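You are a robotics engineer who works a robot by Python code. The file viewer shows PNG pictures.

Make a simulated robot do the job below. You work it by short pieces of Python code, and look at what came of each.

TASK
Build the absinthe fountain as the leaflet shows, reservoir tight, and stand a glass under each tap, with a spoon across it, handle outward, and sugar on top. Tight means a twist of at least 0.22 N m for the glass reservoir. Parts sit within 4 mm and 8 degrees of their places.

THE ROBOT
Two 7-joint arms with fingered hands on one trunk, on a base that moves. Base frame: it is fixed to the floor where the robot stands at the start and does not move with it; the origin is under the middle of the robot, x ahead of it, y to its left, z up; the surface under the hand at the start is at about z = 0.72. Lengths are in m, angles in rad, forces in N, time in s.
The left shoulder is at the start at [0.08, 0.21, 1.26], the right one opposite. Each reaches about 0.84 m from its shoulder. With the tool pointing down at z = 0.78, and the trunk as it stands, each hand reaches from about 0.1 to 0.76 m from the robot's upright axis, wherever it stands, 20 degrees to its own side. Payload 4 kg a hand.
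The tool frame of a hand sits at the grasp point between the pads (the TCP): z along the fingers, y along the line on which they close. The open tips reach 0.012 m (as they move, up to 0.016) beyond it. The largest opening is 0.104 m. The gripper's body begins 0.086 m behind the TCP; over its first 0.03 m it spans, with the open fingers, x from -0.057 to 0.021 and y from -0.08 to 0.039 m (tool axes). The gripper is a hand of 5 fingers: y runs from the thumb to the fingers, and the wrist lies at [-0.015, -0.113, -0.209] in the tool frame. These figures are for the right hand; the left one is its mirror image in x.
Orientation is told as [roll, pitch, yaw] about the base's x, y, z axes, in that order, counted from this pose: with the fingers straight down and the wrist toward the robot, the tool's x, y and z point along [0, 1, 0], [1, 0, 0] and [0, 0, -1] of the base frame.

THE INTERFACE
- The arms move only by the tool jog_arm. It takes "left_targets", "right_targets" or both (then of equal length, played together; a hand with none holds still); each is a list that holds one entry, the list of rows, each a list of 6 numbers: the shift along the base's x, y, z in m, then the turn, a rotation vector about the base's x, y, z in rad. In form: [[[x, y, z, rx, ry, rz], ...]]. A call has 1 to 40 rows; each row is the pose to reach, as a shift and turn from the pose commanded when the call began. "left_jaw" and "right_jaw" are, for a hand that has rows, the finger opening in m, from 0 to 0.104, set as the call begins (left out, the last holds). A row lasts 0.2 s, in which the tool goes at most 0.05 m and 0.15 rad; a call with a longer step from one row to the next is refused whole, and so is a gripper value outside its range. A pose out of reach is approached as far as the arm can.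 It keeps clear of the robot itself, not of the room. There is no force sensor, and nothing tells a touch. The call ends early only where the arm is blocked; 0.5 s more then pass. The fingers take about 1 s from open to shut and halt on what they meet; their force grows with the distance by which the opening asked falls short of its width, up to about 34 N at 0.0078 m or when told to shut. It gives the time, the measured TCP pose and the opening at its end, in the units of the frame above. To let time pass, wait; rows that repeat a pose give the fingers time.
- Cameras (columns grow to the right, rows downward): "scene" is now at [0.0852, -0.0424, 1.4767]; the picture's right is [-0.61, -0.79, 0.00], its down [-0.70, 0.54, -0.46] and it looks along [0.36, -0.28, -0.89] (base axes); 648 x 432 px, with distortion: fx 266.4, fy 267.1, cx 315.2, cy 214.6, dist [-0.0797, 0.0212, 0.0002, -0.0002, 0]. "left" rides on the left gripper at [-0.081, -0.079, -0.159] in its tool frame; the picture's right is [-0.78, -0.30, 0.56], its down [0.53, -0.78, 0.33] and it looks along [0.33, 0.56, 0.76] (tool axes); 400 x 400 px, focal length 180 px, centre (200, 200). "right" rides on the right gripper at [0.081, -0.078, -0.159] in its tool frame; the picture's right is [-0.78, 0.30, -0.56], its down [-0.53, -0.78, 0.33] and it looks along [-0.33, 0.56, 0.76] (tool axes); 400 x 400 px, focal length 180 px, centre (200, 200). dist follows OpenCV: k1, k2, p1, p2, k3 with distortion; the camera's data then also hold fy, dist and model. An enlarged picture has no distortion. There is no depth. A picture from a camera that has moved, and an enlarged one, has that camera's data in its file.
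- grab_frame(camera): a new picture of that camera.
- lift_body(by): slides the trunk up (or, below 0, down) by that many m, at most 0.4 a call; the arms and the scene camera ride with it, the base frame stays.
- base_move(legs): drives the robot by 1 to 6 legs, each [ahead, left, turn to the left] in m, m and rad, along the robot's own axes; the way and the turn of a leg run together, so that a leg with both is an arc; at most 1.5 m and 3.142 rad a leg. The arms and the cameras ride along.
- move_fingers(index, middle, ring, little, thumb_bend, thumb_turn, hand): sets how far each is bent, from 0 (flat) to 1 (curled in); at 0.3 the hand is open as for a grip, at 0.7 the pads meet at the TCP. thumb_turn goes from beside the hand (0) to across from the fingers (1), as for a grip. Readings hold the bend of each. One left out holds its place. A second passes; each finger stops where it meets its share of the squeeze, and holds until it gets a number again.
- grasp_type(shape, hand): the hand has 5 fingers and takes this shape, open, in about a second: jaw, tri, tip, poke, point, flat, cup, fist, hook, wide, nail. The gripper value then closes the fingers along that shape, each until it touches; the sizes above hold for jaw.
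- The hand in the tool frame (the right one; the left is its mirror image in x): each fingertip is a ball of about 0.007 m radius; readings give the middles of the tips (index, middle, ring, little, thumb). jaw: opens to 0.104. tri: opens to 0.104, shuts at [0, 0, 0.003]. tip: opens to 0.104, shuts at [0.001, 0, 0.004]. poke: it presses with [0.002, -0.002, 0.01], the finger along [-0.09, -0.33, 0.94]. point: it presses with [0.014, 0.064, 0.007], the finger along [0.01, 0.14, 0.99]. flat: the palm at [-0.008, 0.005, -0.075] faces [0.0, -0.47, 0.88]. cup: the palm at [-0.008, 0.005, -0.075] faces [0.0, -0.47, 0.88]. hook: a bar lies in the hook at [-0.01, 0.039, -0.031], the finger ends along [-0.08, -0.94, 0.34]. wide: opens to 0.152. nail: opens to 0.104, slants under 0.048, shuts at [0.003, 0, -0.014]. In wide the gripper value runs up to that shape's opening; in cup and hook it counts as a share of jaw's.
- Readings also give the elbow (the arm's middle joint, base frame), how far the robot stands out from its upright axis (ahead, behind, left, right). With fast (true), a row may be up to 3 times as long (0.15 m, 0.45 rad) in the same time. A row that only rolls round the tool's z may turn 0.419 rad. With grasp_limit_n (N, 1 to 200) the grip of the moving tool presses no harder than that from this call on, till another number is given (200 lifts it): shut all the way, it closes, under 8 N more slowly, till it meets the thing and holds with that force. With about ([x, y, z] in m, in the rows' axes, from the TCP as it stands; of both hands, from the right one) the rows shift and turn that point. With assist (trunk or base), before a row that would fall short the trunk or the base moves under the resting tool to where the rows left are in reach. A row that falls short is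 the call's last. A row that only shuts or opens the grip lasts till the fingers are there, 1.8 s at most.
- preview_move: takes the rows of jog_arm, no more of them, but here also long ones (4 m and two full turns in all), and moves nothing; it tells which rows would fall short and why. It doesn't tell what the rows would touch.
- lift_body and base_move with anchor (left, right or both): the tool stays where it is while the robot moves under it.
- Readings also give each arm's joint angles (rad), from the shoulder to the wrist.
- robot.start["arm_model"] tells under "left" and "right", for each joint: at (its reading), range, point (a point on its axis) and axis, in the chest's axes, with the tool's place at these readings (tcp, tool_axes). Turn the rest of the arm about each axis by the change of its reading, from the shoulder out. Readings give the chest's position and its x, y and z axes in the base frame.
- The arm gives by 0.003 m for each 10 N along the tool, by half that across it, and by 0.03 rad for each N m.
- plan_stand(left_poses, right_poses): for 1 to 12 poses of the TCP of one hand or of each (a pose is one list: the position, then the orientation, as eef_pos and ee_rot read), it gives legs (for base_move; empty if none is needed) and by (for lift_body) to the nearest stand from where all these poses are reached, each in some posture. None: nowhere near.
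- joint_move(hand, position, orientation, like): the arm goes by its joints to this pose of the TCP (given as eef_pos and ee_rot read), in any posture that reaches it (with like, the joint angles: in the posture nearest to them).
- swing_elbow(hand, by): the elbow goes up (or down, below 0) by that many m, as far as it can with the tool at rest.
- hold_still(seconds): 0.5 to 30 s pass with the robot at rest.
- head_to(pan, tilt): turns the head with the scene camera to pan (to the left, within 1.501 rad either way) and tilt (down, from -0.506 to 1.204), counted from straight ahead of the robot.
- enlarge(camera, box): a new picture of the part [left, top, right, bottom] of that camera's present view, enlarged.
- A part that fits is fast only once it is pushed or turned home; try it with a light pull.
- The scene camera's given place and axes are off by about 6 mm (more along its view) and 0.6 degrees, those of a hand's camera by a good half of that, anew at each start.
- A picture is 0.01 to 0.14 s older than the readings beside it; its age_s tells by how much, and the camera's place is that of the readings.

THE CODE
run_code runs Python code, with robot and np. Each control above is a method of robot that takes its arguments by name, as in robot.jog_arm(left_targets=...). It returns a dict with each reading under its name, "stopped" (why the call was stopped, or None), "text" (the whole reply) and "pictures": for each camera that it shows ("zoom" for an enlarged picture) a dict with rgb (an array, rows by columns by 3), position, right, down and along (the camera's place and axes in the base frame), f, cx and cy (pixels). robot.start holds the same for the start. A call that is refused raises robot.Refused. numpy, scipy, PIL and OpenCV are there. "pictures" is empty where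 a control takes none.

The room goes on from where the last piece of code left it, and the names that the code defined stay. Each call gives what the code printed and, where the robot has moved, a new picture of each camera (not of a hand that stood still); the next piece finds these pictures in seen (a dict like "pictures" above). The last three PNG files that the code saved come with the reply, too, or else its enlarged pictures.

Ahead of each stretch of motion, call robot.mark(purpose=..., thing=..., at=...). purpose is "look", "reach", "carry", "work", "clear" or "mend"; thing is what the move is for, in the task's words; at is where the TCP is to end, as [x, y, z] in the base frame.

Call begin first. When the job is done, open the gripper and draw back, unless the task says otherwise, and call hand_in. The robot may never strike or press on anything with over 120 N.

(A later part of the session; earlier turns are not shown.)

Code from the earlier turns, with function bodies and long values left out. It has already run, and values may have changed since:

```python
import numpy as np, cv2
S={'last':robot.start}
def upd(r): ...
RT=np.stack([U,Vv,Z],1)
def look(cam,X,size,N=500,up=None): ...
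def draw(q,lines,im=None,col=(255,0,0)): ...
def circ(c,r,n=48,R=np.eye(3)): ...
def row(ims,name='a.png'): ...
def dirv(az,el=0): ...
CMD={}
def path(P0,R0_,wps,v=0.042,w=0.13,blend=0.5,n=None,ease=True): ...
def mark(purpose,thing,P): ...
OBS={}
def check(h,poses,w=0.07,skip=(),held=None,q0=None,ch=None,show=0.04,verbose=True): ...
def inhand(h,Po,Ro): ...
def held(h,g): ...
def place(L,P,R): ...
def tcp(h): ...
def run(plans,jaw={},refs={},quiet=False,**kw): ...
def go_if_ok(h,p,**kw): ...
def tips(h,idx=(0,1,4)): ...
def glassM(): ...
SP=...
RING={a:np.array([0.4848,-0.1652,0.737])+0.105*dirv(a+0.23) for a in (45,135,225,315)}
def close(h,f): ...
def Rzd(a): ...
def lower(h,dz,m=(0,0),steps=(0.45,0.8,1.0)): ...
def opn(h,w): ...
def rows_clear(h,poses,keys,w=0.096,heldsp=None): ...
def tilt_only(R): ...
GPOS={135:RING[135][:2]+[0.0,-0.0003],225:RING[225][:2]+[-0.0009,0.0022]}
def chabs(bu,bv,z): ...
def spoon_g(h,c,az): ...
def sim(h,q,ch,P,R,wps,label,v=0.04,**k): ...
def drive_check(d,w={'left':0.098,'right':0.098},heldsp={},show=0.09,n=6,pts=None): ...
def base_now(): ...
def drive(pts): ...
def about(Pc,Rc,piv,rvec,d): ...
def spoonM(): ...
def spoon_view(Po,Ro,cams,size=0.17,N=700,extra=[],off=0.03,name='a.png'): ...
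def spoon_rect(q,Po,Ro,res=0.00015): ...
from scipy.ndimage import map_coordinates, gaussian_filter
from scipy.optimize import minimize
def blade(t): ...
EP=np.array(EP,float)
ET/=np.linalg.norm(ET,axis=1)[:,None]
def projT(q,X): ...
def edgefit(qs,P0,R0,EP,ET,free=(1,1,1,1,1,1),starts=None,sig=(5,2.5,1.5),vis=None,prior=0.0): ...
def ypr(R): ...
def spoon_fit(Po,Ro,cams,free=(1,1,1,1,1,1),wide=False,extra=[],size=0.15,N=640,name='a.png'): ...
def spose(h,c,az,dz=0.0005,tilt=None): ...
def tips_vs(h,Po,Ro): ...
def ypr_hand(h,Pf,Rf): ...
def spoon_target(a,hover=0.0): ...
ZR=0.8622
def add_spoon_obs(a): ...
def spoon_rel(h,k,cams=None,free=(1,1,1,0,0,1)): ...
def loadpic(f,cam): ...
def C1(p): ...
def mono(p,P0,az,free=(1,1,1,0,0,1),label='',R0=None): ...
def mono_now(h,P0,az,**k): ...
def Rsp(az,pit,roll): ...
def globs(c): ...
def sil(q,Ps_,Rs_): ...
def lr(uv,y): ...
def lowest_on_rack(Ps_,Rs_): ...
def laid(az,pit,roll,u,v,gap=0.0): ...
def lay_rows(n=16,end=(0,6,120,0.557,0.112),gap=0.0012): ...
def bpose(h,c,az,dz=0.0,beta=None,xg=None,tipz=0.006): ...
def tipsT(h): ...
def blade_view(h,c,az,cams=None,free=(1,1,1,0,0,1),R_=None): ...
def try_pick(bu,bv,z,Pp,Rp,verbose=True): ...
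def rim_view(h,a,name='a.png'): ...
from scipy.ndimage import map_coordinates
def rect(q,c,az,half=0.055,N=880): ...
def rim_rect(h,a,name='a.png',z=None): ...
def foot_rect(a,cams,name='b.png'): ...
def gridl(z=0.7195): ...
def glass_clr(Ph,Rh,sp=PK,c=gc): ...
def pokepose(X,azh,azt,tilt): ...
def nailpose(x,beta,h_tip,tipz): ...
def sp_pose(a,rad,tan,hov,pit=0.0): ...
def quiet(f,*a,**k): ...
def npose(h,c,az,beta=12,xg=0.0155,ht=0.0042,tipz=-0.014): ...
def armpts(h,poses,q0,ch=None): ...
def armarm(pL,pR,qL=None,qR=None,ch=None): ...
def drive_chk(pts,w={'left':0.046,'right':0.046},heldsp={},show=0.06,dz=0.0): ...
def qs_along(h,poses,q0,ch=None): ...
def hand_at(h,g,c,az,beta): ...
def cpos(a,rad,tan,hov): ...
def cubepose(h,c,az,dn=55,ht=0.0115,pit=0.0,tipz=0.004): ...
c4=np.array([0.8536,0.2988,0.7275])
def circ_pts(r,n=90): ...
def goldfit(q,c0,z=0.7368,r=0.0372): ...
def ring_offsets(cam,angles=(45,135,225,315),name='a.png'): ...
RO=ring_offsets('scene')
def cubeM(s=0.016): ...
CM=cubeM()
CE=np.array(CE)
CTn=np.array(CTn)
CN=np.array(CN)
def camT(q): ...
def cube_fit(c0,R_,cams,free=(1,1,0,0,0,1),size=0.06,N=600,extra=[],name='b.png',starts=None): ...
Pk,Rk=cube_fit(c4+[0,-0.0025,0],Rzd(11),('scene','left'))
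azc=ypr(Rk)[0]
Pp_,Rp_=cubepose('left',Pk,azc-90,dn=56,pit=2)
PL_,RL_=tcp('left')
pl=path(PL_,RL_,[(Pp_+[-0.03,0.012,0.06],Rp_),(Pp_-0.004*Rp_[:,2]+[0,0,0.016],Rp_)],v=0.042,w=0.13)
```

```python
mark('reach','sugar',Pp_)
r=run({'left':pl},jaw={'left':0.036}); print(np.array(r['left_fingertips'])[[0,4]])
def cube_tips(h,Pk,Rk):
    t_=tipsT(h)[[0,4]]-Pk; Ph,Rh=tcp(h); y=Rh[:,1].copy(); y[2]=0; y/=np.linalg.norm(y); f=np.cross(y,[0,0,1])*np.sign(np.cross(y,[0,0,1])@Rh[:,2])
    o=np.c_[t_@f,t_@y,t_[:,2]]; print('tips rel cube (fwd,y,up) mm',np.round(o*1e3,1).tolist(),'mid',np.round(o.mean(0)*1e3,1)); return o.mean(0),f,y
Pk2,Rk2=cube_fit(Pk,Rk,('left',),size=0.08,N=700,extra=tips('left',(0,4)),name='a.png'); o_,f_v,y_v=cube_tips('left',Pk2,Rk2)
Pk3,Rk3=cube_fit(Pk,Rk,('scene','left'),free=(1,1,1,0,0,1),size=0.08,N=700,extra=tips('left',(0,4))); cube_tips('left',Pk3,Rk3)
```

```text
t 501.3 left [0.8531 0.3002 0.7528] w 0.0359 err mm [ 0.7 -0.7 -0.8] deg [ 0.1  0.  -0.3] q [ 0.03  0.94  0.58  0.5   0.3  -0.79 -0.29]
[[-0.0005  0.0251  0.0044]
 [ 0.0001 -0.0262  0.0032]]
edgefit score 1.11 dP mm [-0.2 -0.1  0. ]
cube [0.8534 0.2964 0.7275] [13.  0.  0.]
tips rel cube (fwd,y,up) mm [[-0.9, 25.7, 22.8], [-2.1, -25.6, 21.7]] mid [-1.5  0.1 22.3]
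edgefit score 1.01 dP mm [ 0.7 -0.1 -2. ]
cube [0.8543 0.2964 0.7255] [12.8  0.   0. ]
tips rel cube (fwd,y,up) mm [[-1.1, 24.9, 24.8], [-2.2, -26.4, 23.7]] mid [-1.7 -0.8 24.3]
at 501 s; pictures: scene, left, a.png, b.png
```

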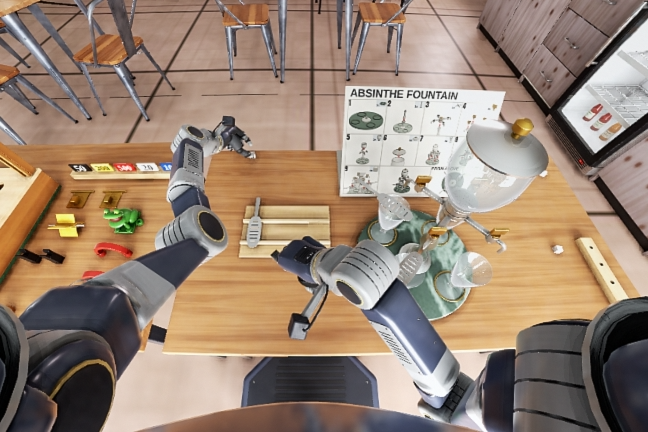

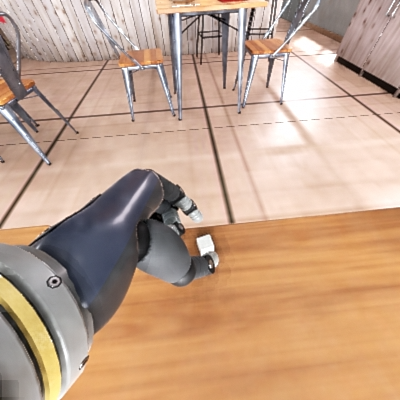

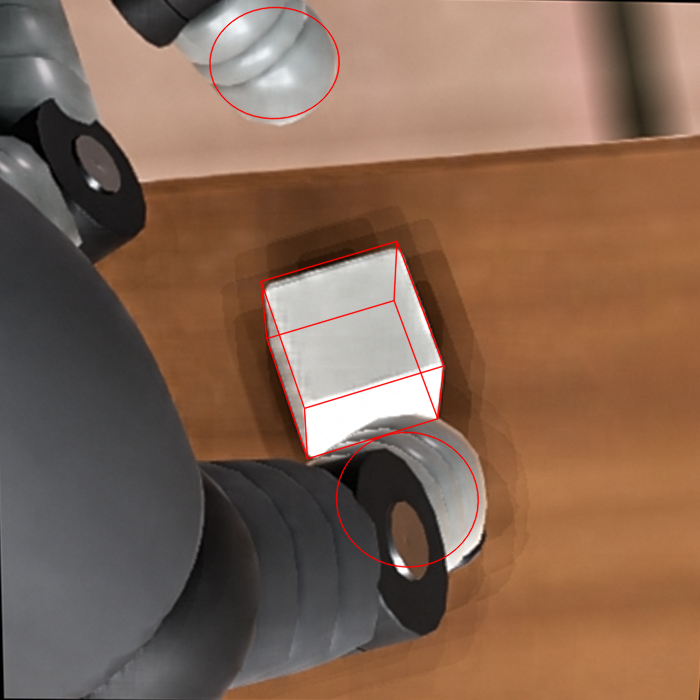

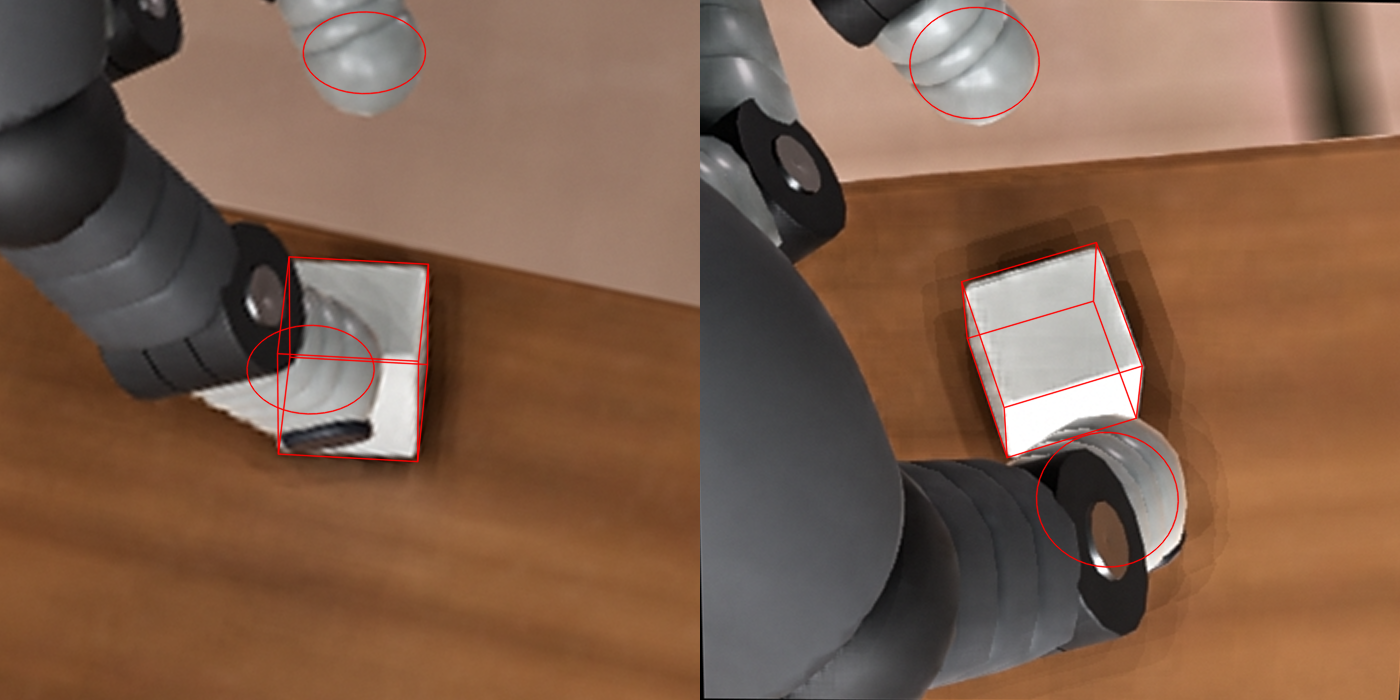

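```python
m_=0.0013*f_v-0.0003*y_v
r=lower('left',0.019,m_[:2],steps=(0.25,0.6,0.88,1.0))
Pk2,Rk2=cube_fit(Pk2,Rk2,('left',),size=0.08,N=700,extra=tips('left',(0,4)),name='a.png'); o_,f_v,y_v=cube_tips('left',Pk2,Rk2)
row([draw(look('scene',Pk2+[0,0.015,0.005],0.12,700),place(CM,Pk2,Rk2))],'b.png')
```

```text
t 502.6 left [0.8529 0.2996 0.7339] w 0.0359 err mm [ 0.6  0.2 -0.8] deg [ 0.2 -0.1 -0.1] q [ 0.04  0.94  0.59  0.42  0.33 -0.74 -0.34]
edgefit score 1.17 dP mm [-0.4  0.5  0. ]
cube [0.853  0.2969 0.7275] [12.1  0.   0. ]
tips rel cube (fwd,y,up) mm [[0.2, 25.8, 3.9], [-1.0, -25.5, 2.7]] mid [-0.4  0.1  3.3]
at 503 s; pictures: scene, left, a.png, b.png
```

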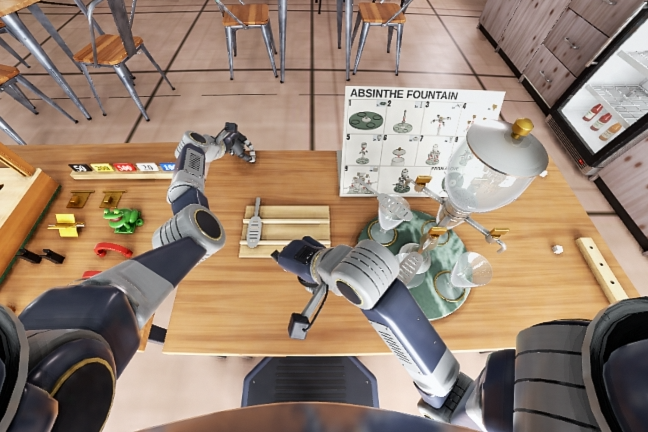

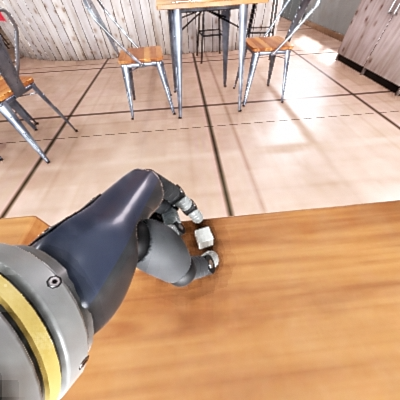

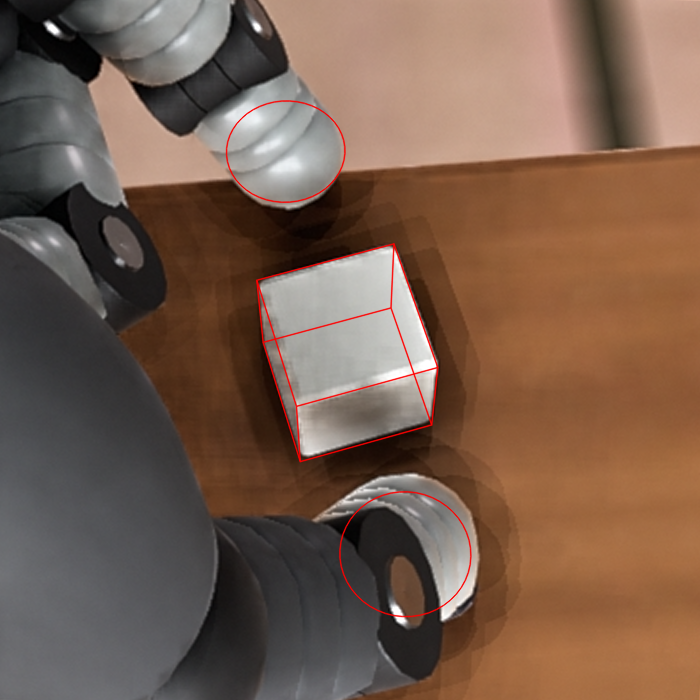

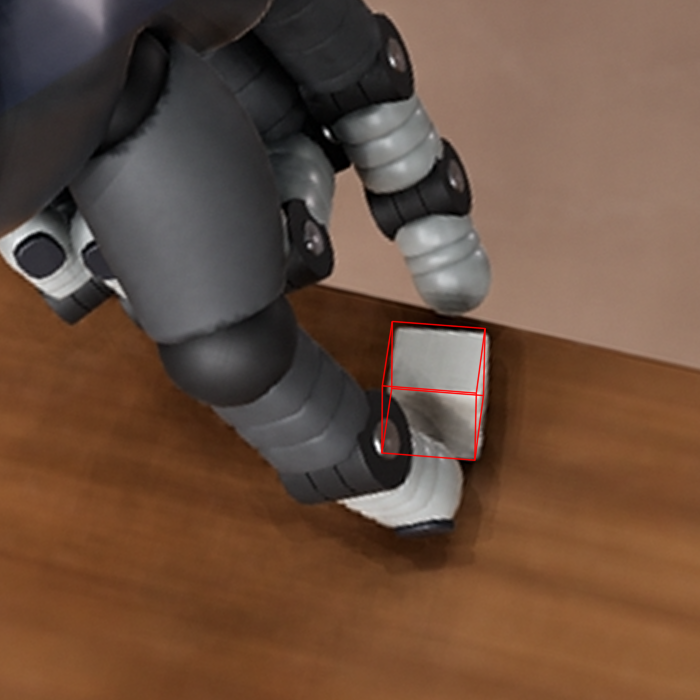

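```python
r=close('left',6)
Pk2,Rk2=cube_fit(Pk2,Rk2,('left',),free=(1,1,0,1,1,1),size=0.08,N=700,extra=tips('left',(0,4)),name='a.png'); o_,f_v,y_v=cube_tips('left',Pk2,Rk2)
gK=inhand('left',Pk2,Rk2)
if 0.010<r['left_width']<0.017:
    Pc,Rc=CMD['left']
    mark('carry','sugar',cpos(45,0,0,0.0115))
    r=run({'left':[(Pc+[-0.001,0,0.004],Rc),(Pc+[-0.006,0,0.012],Rc),(Pc+[-0.018,0,0.02],Rc),(Pc+[-0.03,0,0.024],Rc)]},refs={'left':CMD['left']})
    Pk2,Rk2=cube_fit(*held('left',gK),('left',),free=(1,1,1,1,1,1),size=0.08,N=700,extra=tips('left',(0,4)),name='b.png'); cube_tips('left',Pk2,Rk2)
```

```text
t 504.3 left [0.8529 0.2995 0.734 ] w 0.0109 err mm [ 0.5  0.1 -0.7] deg [ 0.2 -0.1 -0.2] q [ 0.04  0.94  0.59  0.42  0.33 -0.74 -0.34]
[[-0.0021  0.0088  0.0045]
 [ 0.0092 -0.0034 -0.0519]
 [ 0.0005 -0.0173  0.0037]]
edgefit score 0.79 dP mm [ 1.6 -0.2  0. ]
cube [0.8546 0.2967 0.7275] [ 6.4  7.2 -1.5]
tips rel cube (fwd,y,up) mm [[1.1, 7.8, 4.2], [-1.5, -18.2, 2.5]] mid [-0.2 -5.2  3.4]
t 505.5 left [0.8221 0.298  0.7598] w 0.0109 err mm [-0.3 -1.5  1.2] deg [ 0.3 -0.1 -0.1] q [-0.05  0.8   0.59  0.77  0.31 -0.91 -0.23]
edgefit score 0.83 dP mm [-1.6 -0.5  4.1]
cube [0.8222 0.2946 0.7574] [11.4 13.6 -4.7]
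tips rel cube (fwd,y,up) mm [[-0.3, 9.5, 0.1], [-1.7, -16.6, -1.6]] mid [-1.  -3.5 -0.8]
at 505 s; pictures: scene, left, a.png, b.png
```

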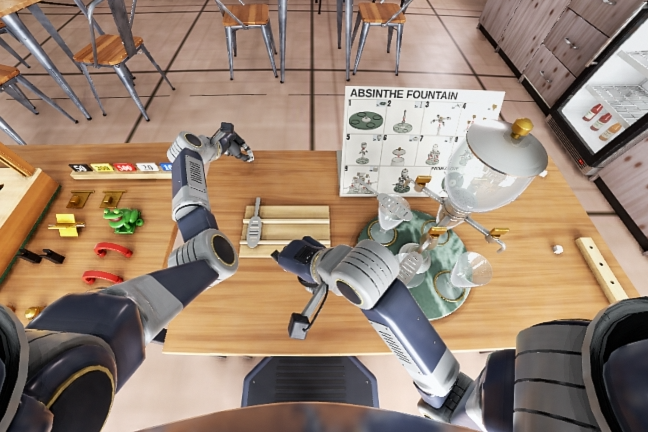

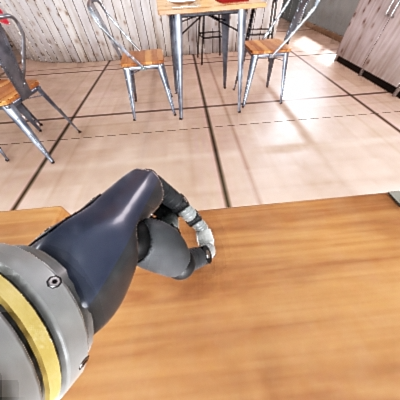

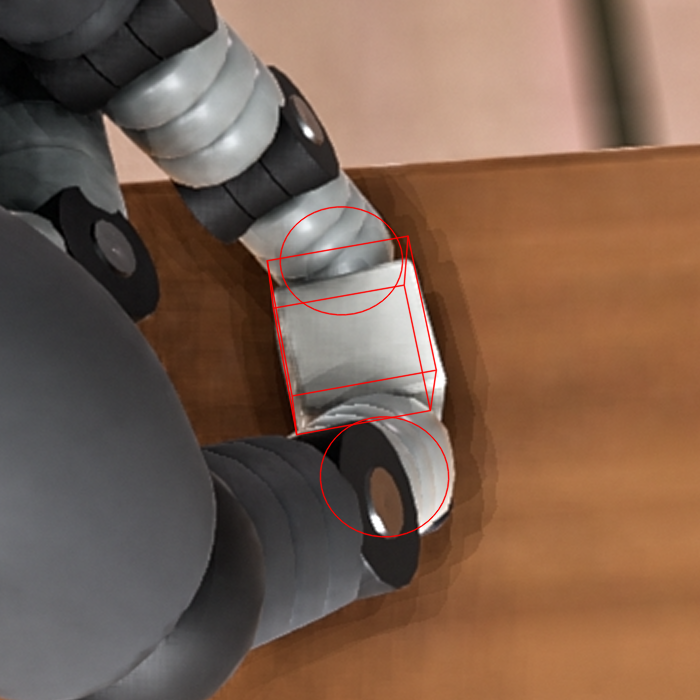

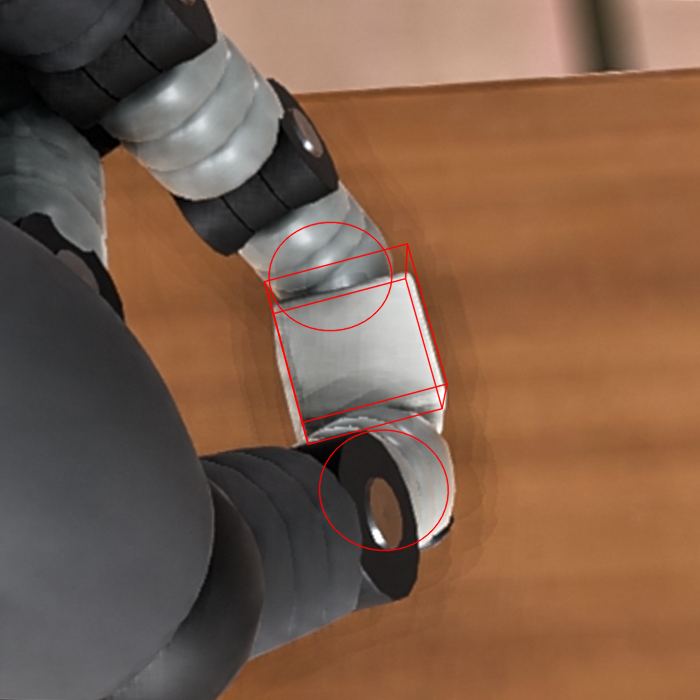

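```python
def cube_held(h,c0,R_,cams,free=(1,1,1,1,1,1),size=0.06,N=700,name='a.png',extra=[]):
    qs_=[look(cm,c0,size,N) for cm in cams]; vis=[]; Ph,Rh=tcp(h); ft=np.array(S['last'][h+'_fingertips'])
    occ=[(ft[0],0.0072),(ft[0]+[0,0.005,-0.007],0.0075),(ft[0]+[0,0.010,-0.014],0.008),(ft[4],0.0088),(ft[4]+[0,-0.003,-0.008],0.009),(ft[4]+[0,-0.007,-0.018],0.0115)]
    Xw=np.array(c0)+CE@R_.T
    for q in qs_:
        C_=camT(q); d=R_.T@(C_-c0); d/=np.linalg.norm(d); f=(CN@d)>0.04; v=np.where(f.sum(1)==1,1.0,np.where(f.sum(1)==2,0.6,0.0))*2.5
        ray=C_-Xw; ray/=np.linalg.norm(ray,axis=1)[:,None]
        for c_,r_ in occ:
            w_=Ph+Rh@c_-Xw; t=(w_*ray).sum(1); v[(t>0)&(np.linalg.norm(w_-t[:,None]*ray,axis=1)<r_+0.0007)]=0
        vis.append(v)
    P_,Rr=edgefit(qs_,np.array(c0,float),R_,CE,CTn,free,None,sig=(8,5,3),vis=vis,prior=0.0008)
    print('cube',P_.round(4),ypr(Rr)); row([draw(q,place(CM,P_,Rr)+extra) for q in qs_],name); return P_,Rr
c0_=tipsT('left')[[0,4]].mean(0)-[0,0,0.0025]
Pk2,Rk2=cube_held('left',c0_,Rzd(12),('scene','left')); cube_tips('left',Pk2,Rk2)
row([draw(look(cm,c0_,0.06,700),[]) for cm in ('scene','left')],'b.png')
```

```text
edgefit score 0.68 dP mm [ 2.5 -0.5 -3.4]
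cube [0.821  0.2943 0.7508] [10.5  1.2 -0.3]
tips rel cube (fwd,y,up) mm [[-0.3, 10.7, 6.7], [-1.7, -15.3, 5.0]] mid [-1.  -2.3  5.9]
at 505 s; pictures: a.png, b.png
```

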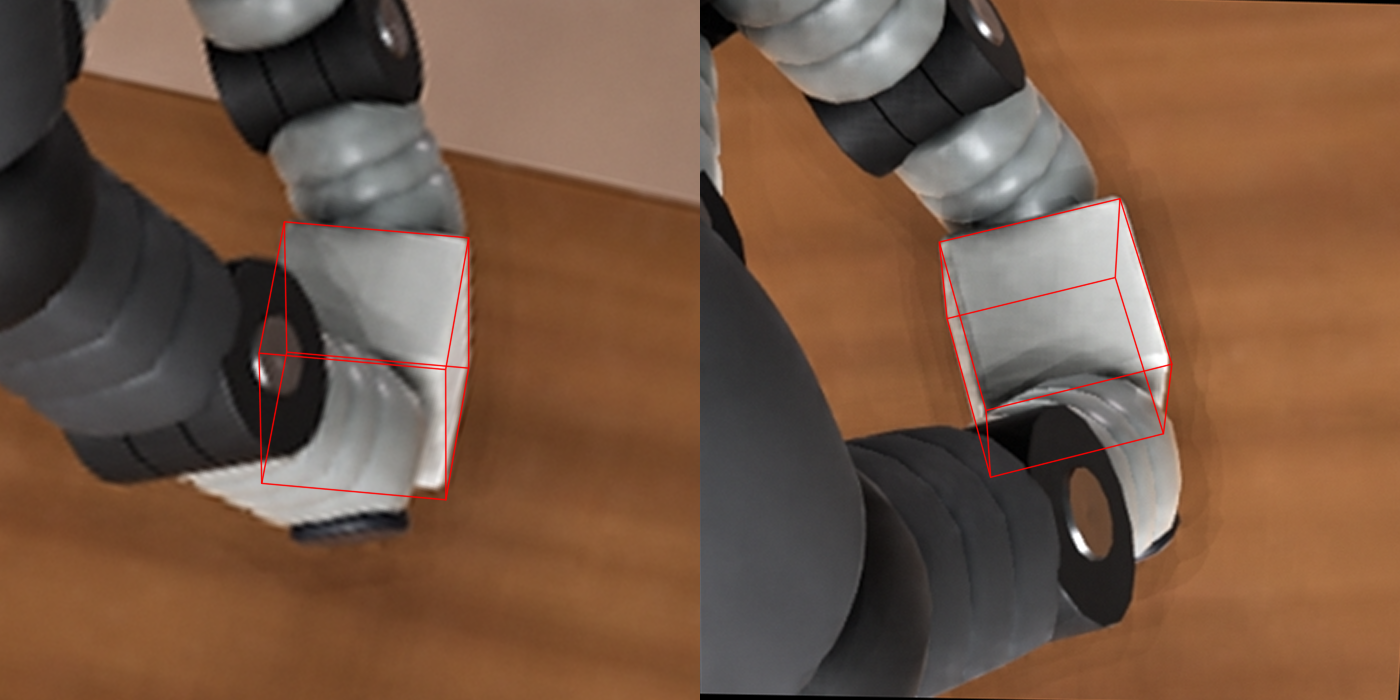

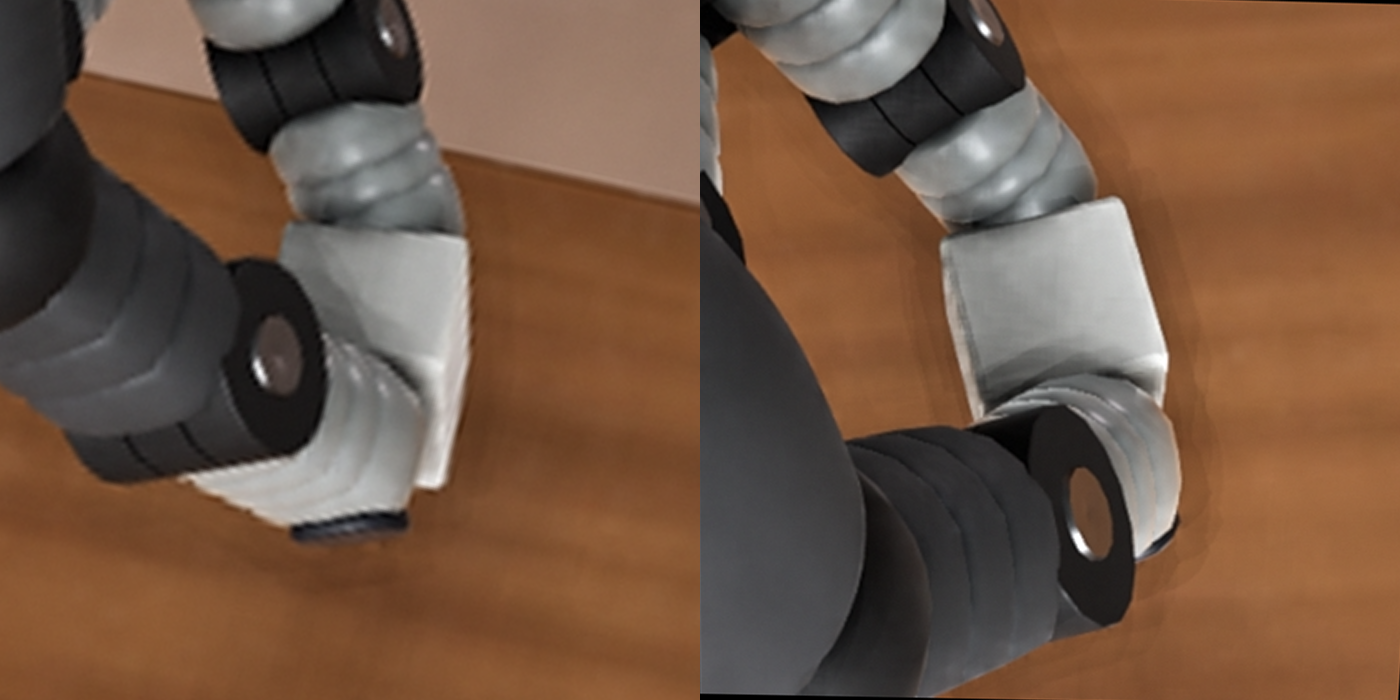

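```python
c0_=Pk2+np.array([-0.0008,0,0.002])
Pk2,Rk2=cube_held('left',c0_,Rzd(11),('left',),free=(1,1,0,0,0,1)); cube_tips('left',Pk2,Rk2)
gK=inhand('left',Pk2,Rk2); gKL=gK
bN=base_now()[0]; PL_,RL_=tcp('left')
carP=np.r_[bN+[0.43,0.185],0.85]; carR=Rzd(8)@RL_
pl=path(PL_,RL_,[(PL_+[-0.08,0,0.04],None),(carP,carR)],v=0.04)
check('left',pl,w=0.016,skip=('c4',),show=0.05); print(armarm(pl,[tcp('right')]))
r=go_if_ok('left',pl)
del OBS['c4']
drive_chk([(0.05,0.178)],w={'left':0.016,'right':0.046},show=0.07)
```

```text
edgefit score 0.87 dP mm [-0.4  0.2  0. ]
cube [0.8198 0.2945 0.7528] [9.7 0.  0. ]
tips rel cube (fwd,y,up) mm [[0.1, 11.8, 4.7], [-1.3, -14.2, 3.0]] mid [-0.6 -1.2  3.9]
left 10 rows; ik err 0.000 max dq 0.21 marg 0.40 | end q=[-0.42 -0.14  0.63  2.17  0.43 -1.25  0.41] ep=0.000 er=0.00 marg=0.40 elbow=[0.14 0.33 0.85] wrist=[0.39 0.37 1.01]
   near: ['table/hand 32mm r0 s16']
[69, 66, 72, 83, 90, 98, 109, 125, 125, 119]
t 507.8 left [0.5439 0.2873 0.848 ] w 0.0095 err mm [-2.7  1.1 -2. ] deg [-0.2 -0.2 -0.2] q [-0.4  -0.16  0.62  2.17  0.46 -1.23  0.4 ]
left []
right [('Sh135/arm', (64, [0.11, 0.11]))]
at 508 s; pictures: scene, left, a.png
```

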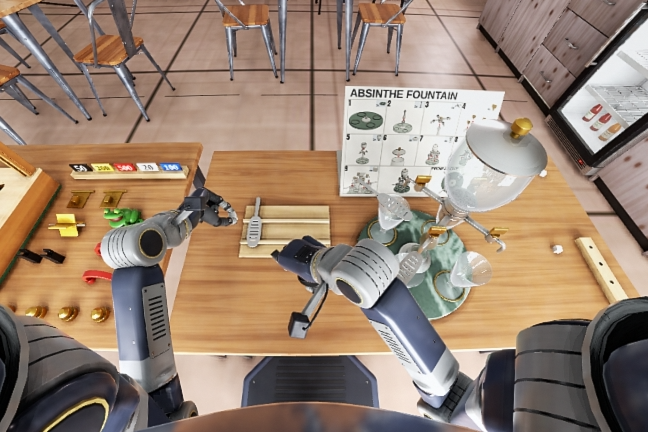

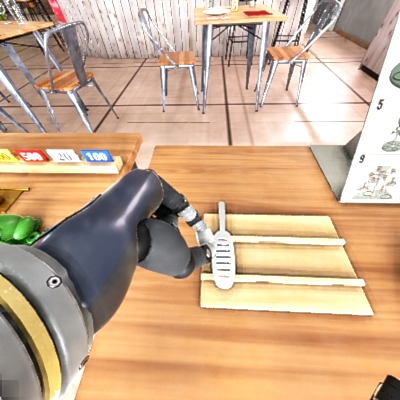

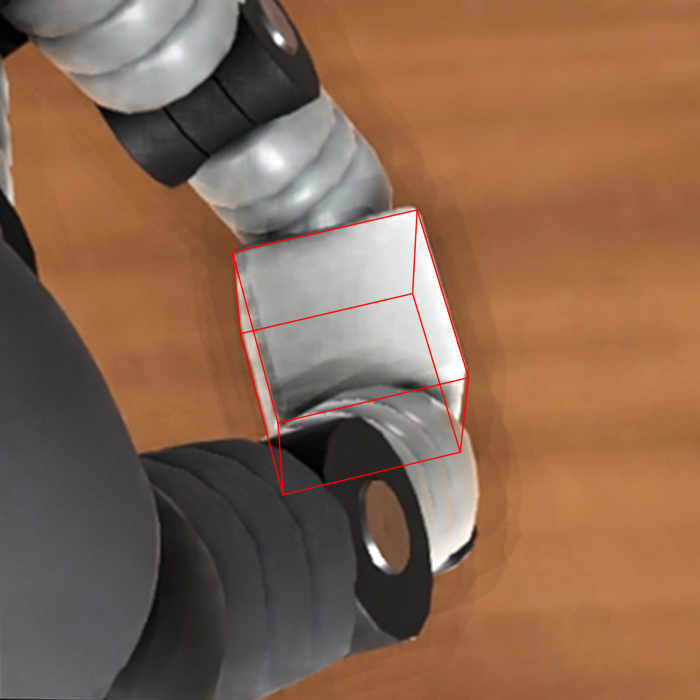

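```python
mark('reach','spoon',npose('right',SP['s1'][0],0.1)[0])
r=drive([(0.05,0.176)])
Pk2,Rk2=cube_held('left',*held('left',gKL),('scene','left'),name='a.png'); cube_tips('left',Pk2,Rk2); print('shift',np.round((Pk2-held('left',gKL)[0])*1e3,1))
Pq,Rq,qq=spoon_fit(SP['s1'][0],Rzd(0.1),('scene',),free=(1,1,0,0,0,1),size=0.2,N=700,name='b.png')
SP['s1']=(Pq.copy(),ypr(Rq)[0])
Pp_,Rp_=npose('right',*SP['s1'],beta=13,xg=0.0135)
PR_,RR_=tcp('right')
pl=path(PR_,RR_,[(Pp_+[-0.012,-0.004,0.05],Rp_),(Pp_+[0,0,0.012],Rp_)],v=0.032)
check('right',pl,w=0.046,skip=('spoons','table'),show=0.05); print(armarm([tcp('left')],pl))
check('right',pl+[(Pp_,Rp_)],w=0.046,skip=('spoons','table'),show=0.0)
```

```text
t 509.5 stopped: None
  left [0.4786 0.3627 0.8473] w 0.0095 tip q [-0.398, -0.152, 0.627, 2.168, 0.459, -1.241, 0.396] elbow [0.06 0.4  0.86]
  right [0.3341 0.2022 0.8292] w 0.0465 nail q [-1.171, -0.049, 0.389, 2.227, 0.066, -1.534, -0.066] elbow [ 0.1  -0.06  0.85]
base (array([0.044 , 0.1795]), 0.0)
edgefit score 0.61 dP mm [-1.1 -0.5  1.4]
cube [0.4755 0.3572 0.8422] [19.4 -4.4 -0.8]
tips rel cube (fwd,y,up) mm [[-0.2, 13.9, 3.3], [-0.2, -12.8, 2.8]] mid [-0.2  0.5  3.1]
shift [-1.1 -0.5  1.4]
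edgefit score 0.89 dP mm [ 0.4 -0.5  0. ]
spoon [0.5628 0.2545 0.736 ] yaw,handle-up,roll [0.2 0.  0. ]
right 11 rows; ik err 0.000 max dq 0.27 marg 0.30 | end q=[-0.43  1.01  0.46  0.43  0.29 -1.47 -1.36] ep=0.000 er=0.00 marg=0.39 elbow=[0.34 0.08 0.97] wrist=[0.64 0.14 0.94]
   near: []
[113, 97, 78, 66, 63, 69, 73, 75, 86, 97, 99]
right 12 rows; ik err 0.000 max dq 0.27 marg 0.30 | end q=[-0.42  1.01  0.46  0.37  0.29 -1.43 -1.38] ep=0.000 er=0.00 marg=0.33 elbow=[0.35 0.08 0.98] wrist=[0.64 0.14 0.93]
   near: []
at 510 s; pictures: scene, right, left, a.png, b.png
```

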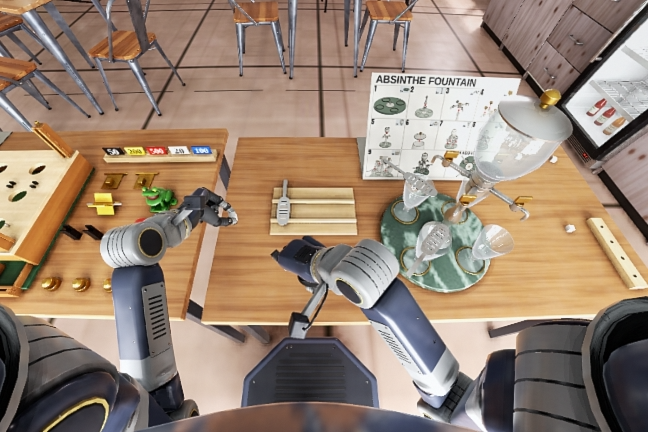

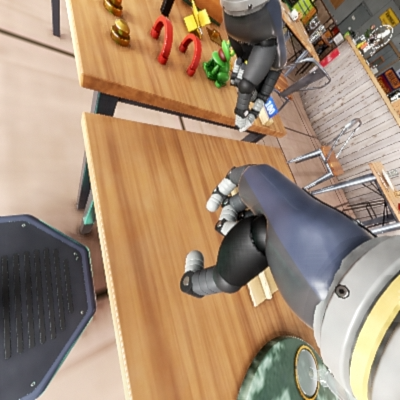

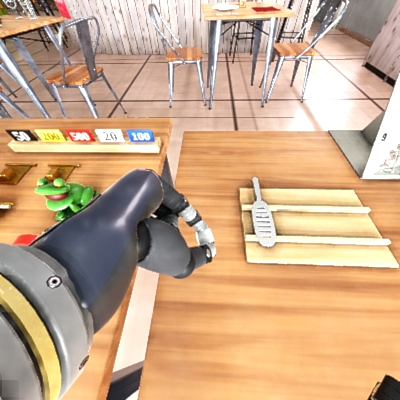

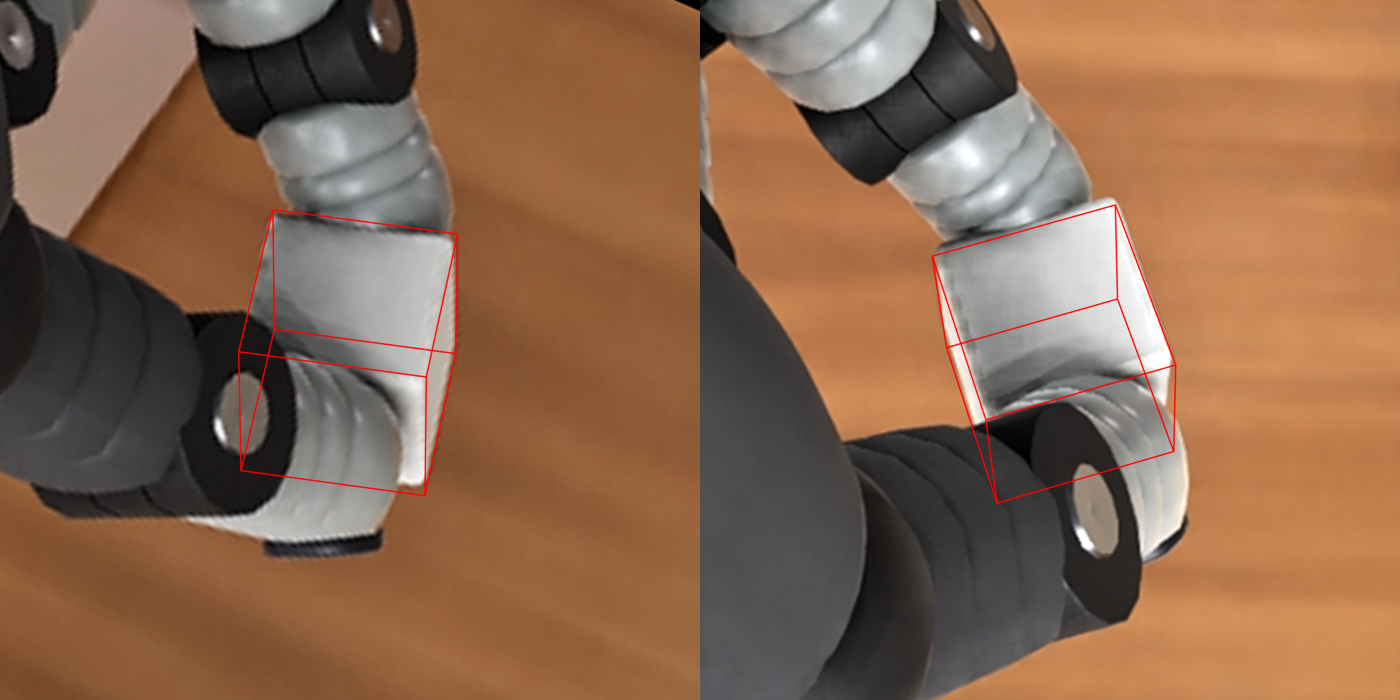

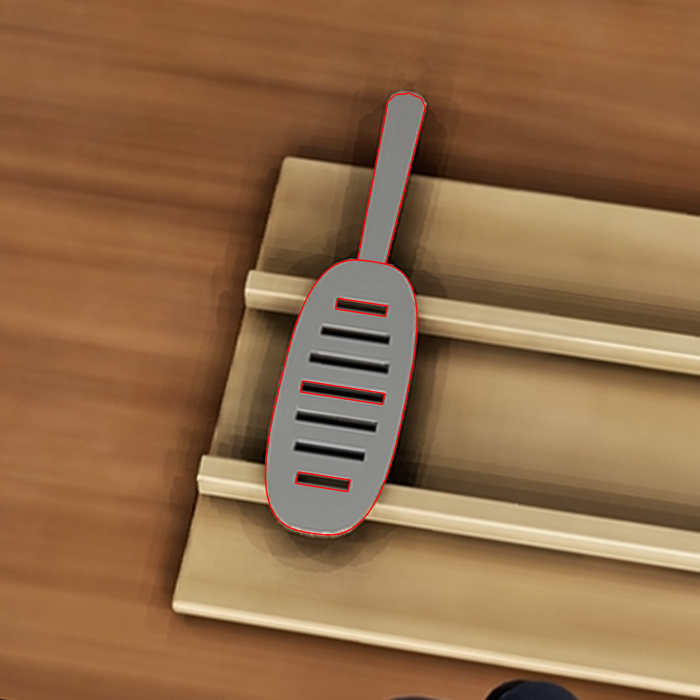

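```python
r=go_if_ok('right',pl); print(np.array(r['right_fingertips'])[[0,4]])
Pq,Rq=blade_view('right',SP['s1'][0],0.2,free=(1,1,1,0,0,1))
row([draw(look(cm,SP['s1'][0]+[0.015,0,0.008],0.14,700),tips('right',(0,4))) for cm in ('scene','left')],'a.png')
```

```text
t 512.2 right [0.5746 0.2544 0.7379] w 0.0465 err mm [ 1.5 -0.2 -0.7] deg [-0.1 -0.1 -0.1] q [-0.44  1.    0.45  0.44  0.3  -1.47 -1.35]
[[ 0.0014  0.0304 -0.0138]
 [ 0.0011 -0.031  -0.0146]]
edgefit score 0.75 dP mm [-0.1  2.  -0.5]
spoon [0.5627 0.2565 0.7355] yaw,handle-up,roll [0.4 0.  0. ]
tips in spoon axes mm [[13.7, 28.2, 16.1], [14.0, -33.2, 17.0]] mid [13.9 -2.5 16.5]
at 512 s; pictures: scene, right, b.png, a.png
```

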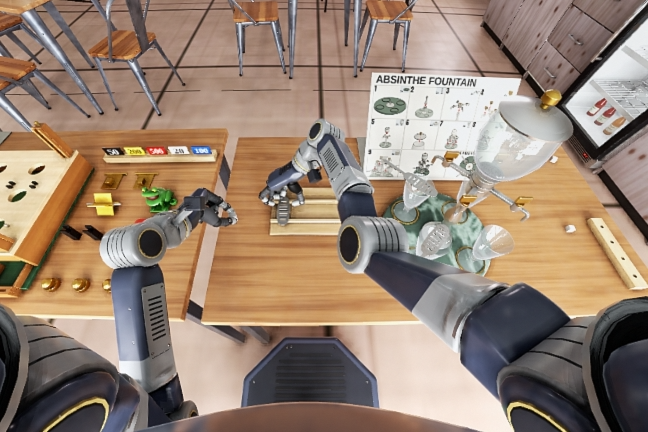

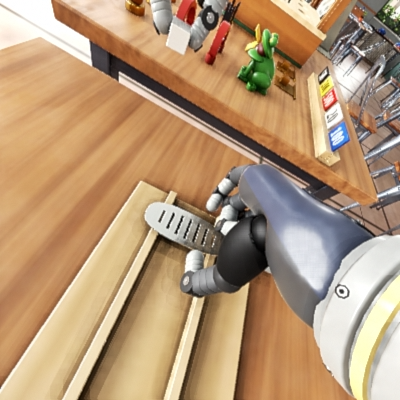

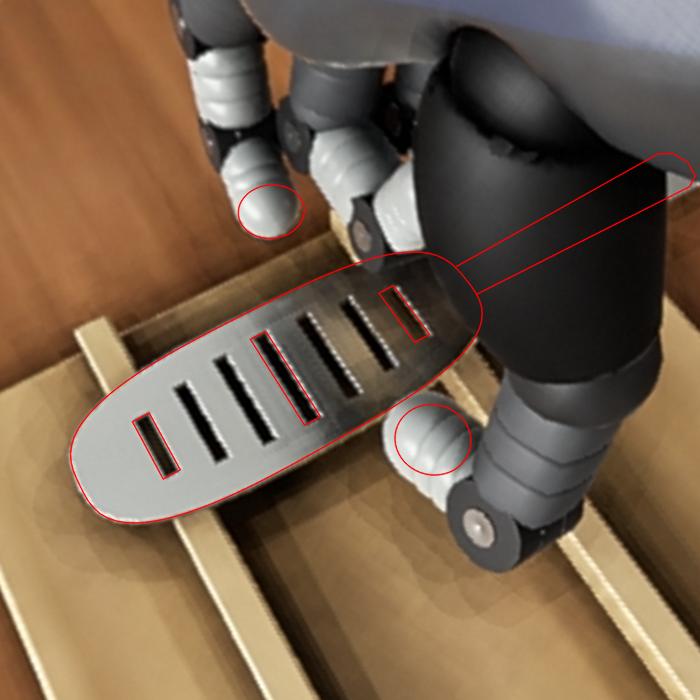

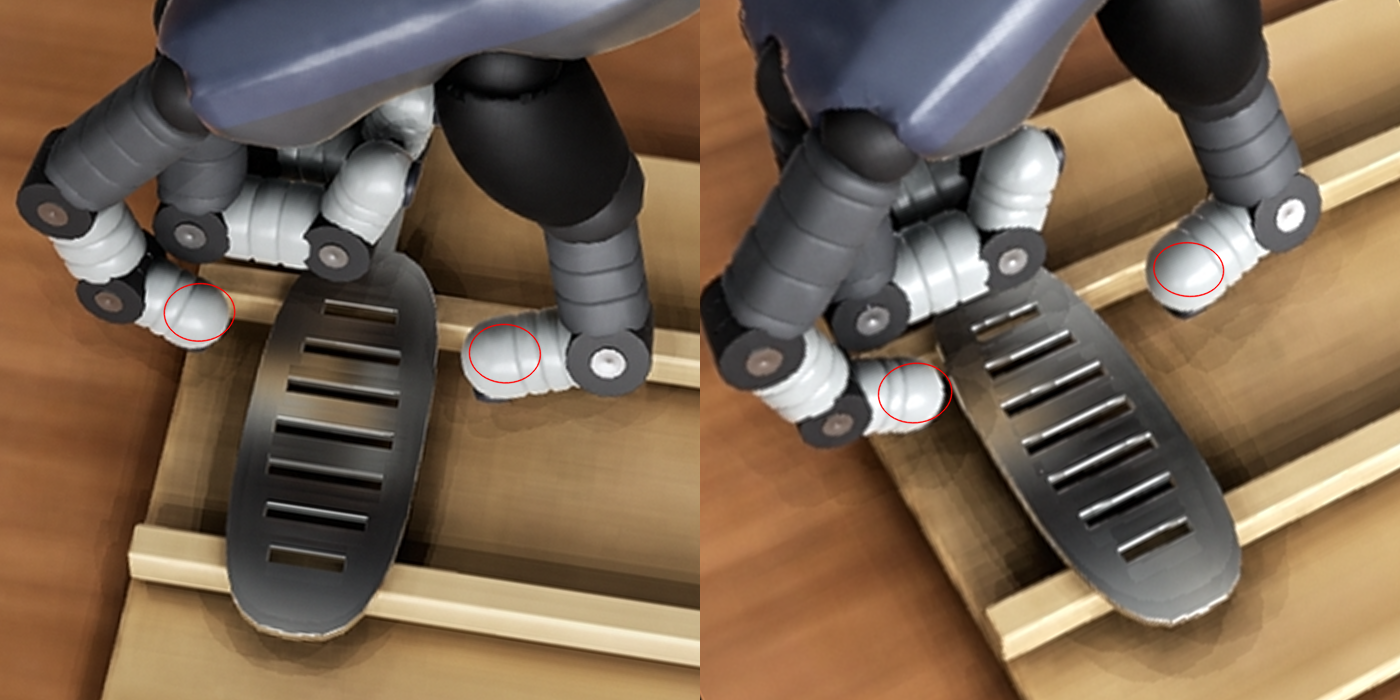

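```python
r=lower('right',0.0127,(-0.0003,0.0010),steps=(0.3,0.65,0.9,1.0))
Pq,Rq=blade_view('right',Pq,0.3,free=(1,1,1,0,0,1))
zt=((tipsT('right')[[0,4]]-Pq)@Rq)[:,2].mean(); print(zt, tipsT('right')[[0,4],2])
if 0.0028<zt<0.0053:
    r=close('right',5)
    Pq,Rq=blade_view('right',Pq,0.0,free=(1,1,1,1,1,1))
row([draw(look(cm,SP['s1'][0]+[0.015,0,0.004],0.13,700),[]) for cm in ('scene','left')],'a.png')
```

```text
t 513.2 right [0.573  0.2556 0.725 ] w 0.0465 err mm [ 0.1  0.  -0.8] deg [-0.1 -0.   0. ] q [-0.43  1.    0.45  0.39  0.3  -1.43 -1.37]
edgefit score 0.71 dP mm [-0.7 -0.9  0.7]
spoon [0.562  0.2556 0.7362] yaw,handle-up,roll [-0.2  0.   0. ]
tips in spoon axes mm [[12.5, 30.4, 2.5], [13.4, -31.0, 3.3]] mid [13.  -0.3  2.9]
0.00293089188434803 [0.7387 0.7396]
t 514.7 right [0.5732 0.2555 0.7261] w 0.0297 err mm [ 0.4 -0.1  0.3] deg [-0.2 -0.1  0. ] q [-0.43  1.    0.45  0.39  0.3  -1.43 -1.37]
[[ 0.0017  0.0206 -0.014 ]
 [-0.0095 -0.0037 -0.0536]
 [ 0.002  -0.0241 -0.0154]]
edgefit score 0.69 dP mm [-0.4  1.   0.2]
spoon [0.5616 0.2566 0.7364] yaw,handle-up,roll [ 0.4 -0.3  0.4]
tips in spoon axes mm [[13.1, 19.5, 3.6], [13.0, -25.2, 5.5]] mid [13.1 -2.9  4.6]
at 515 s; pictures: scene, right, b.png, a.png
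```

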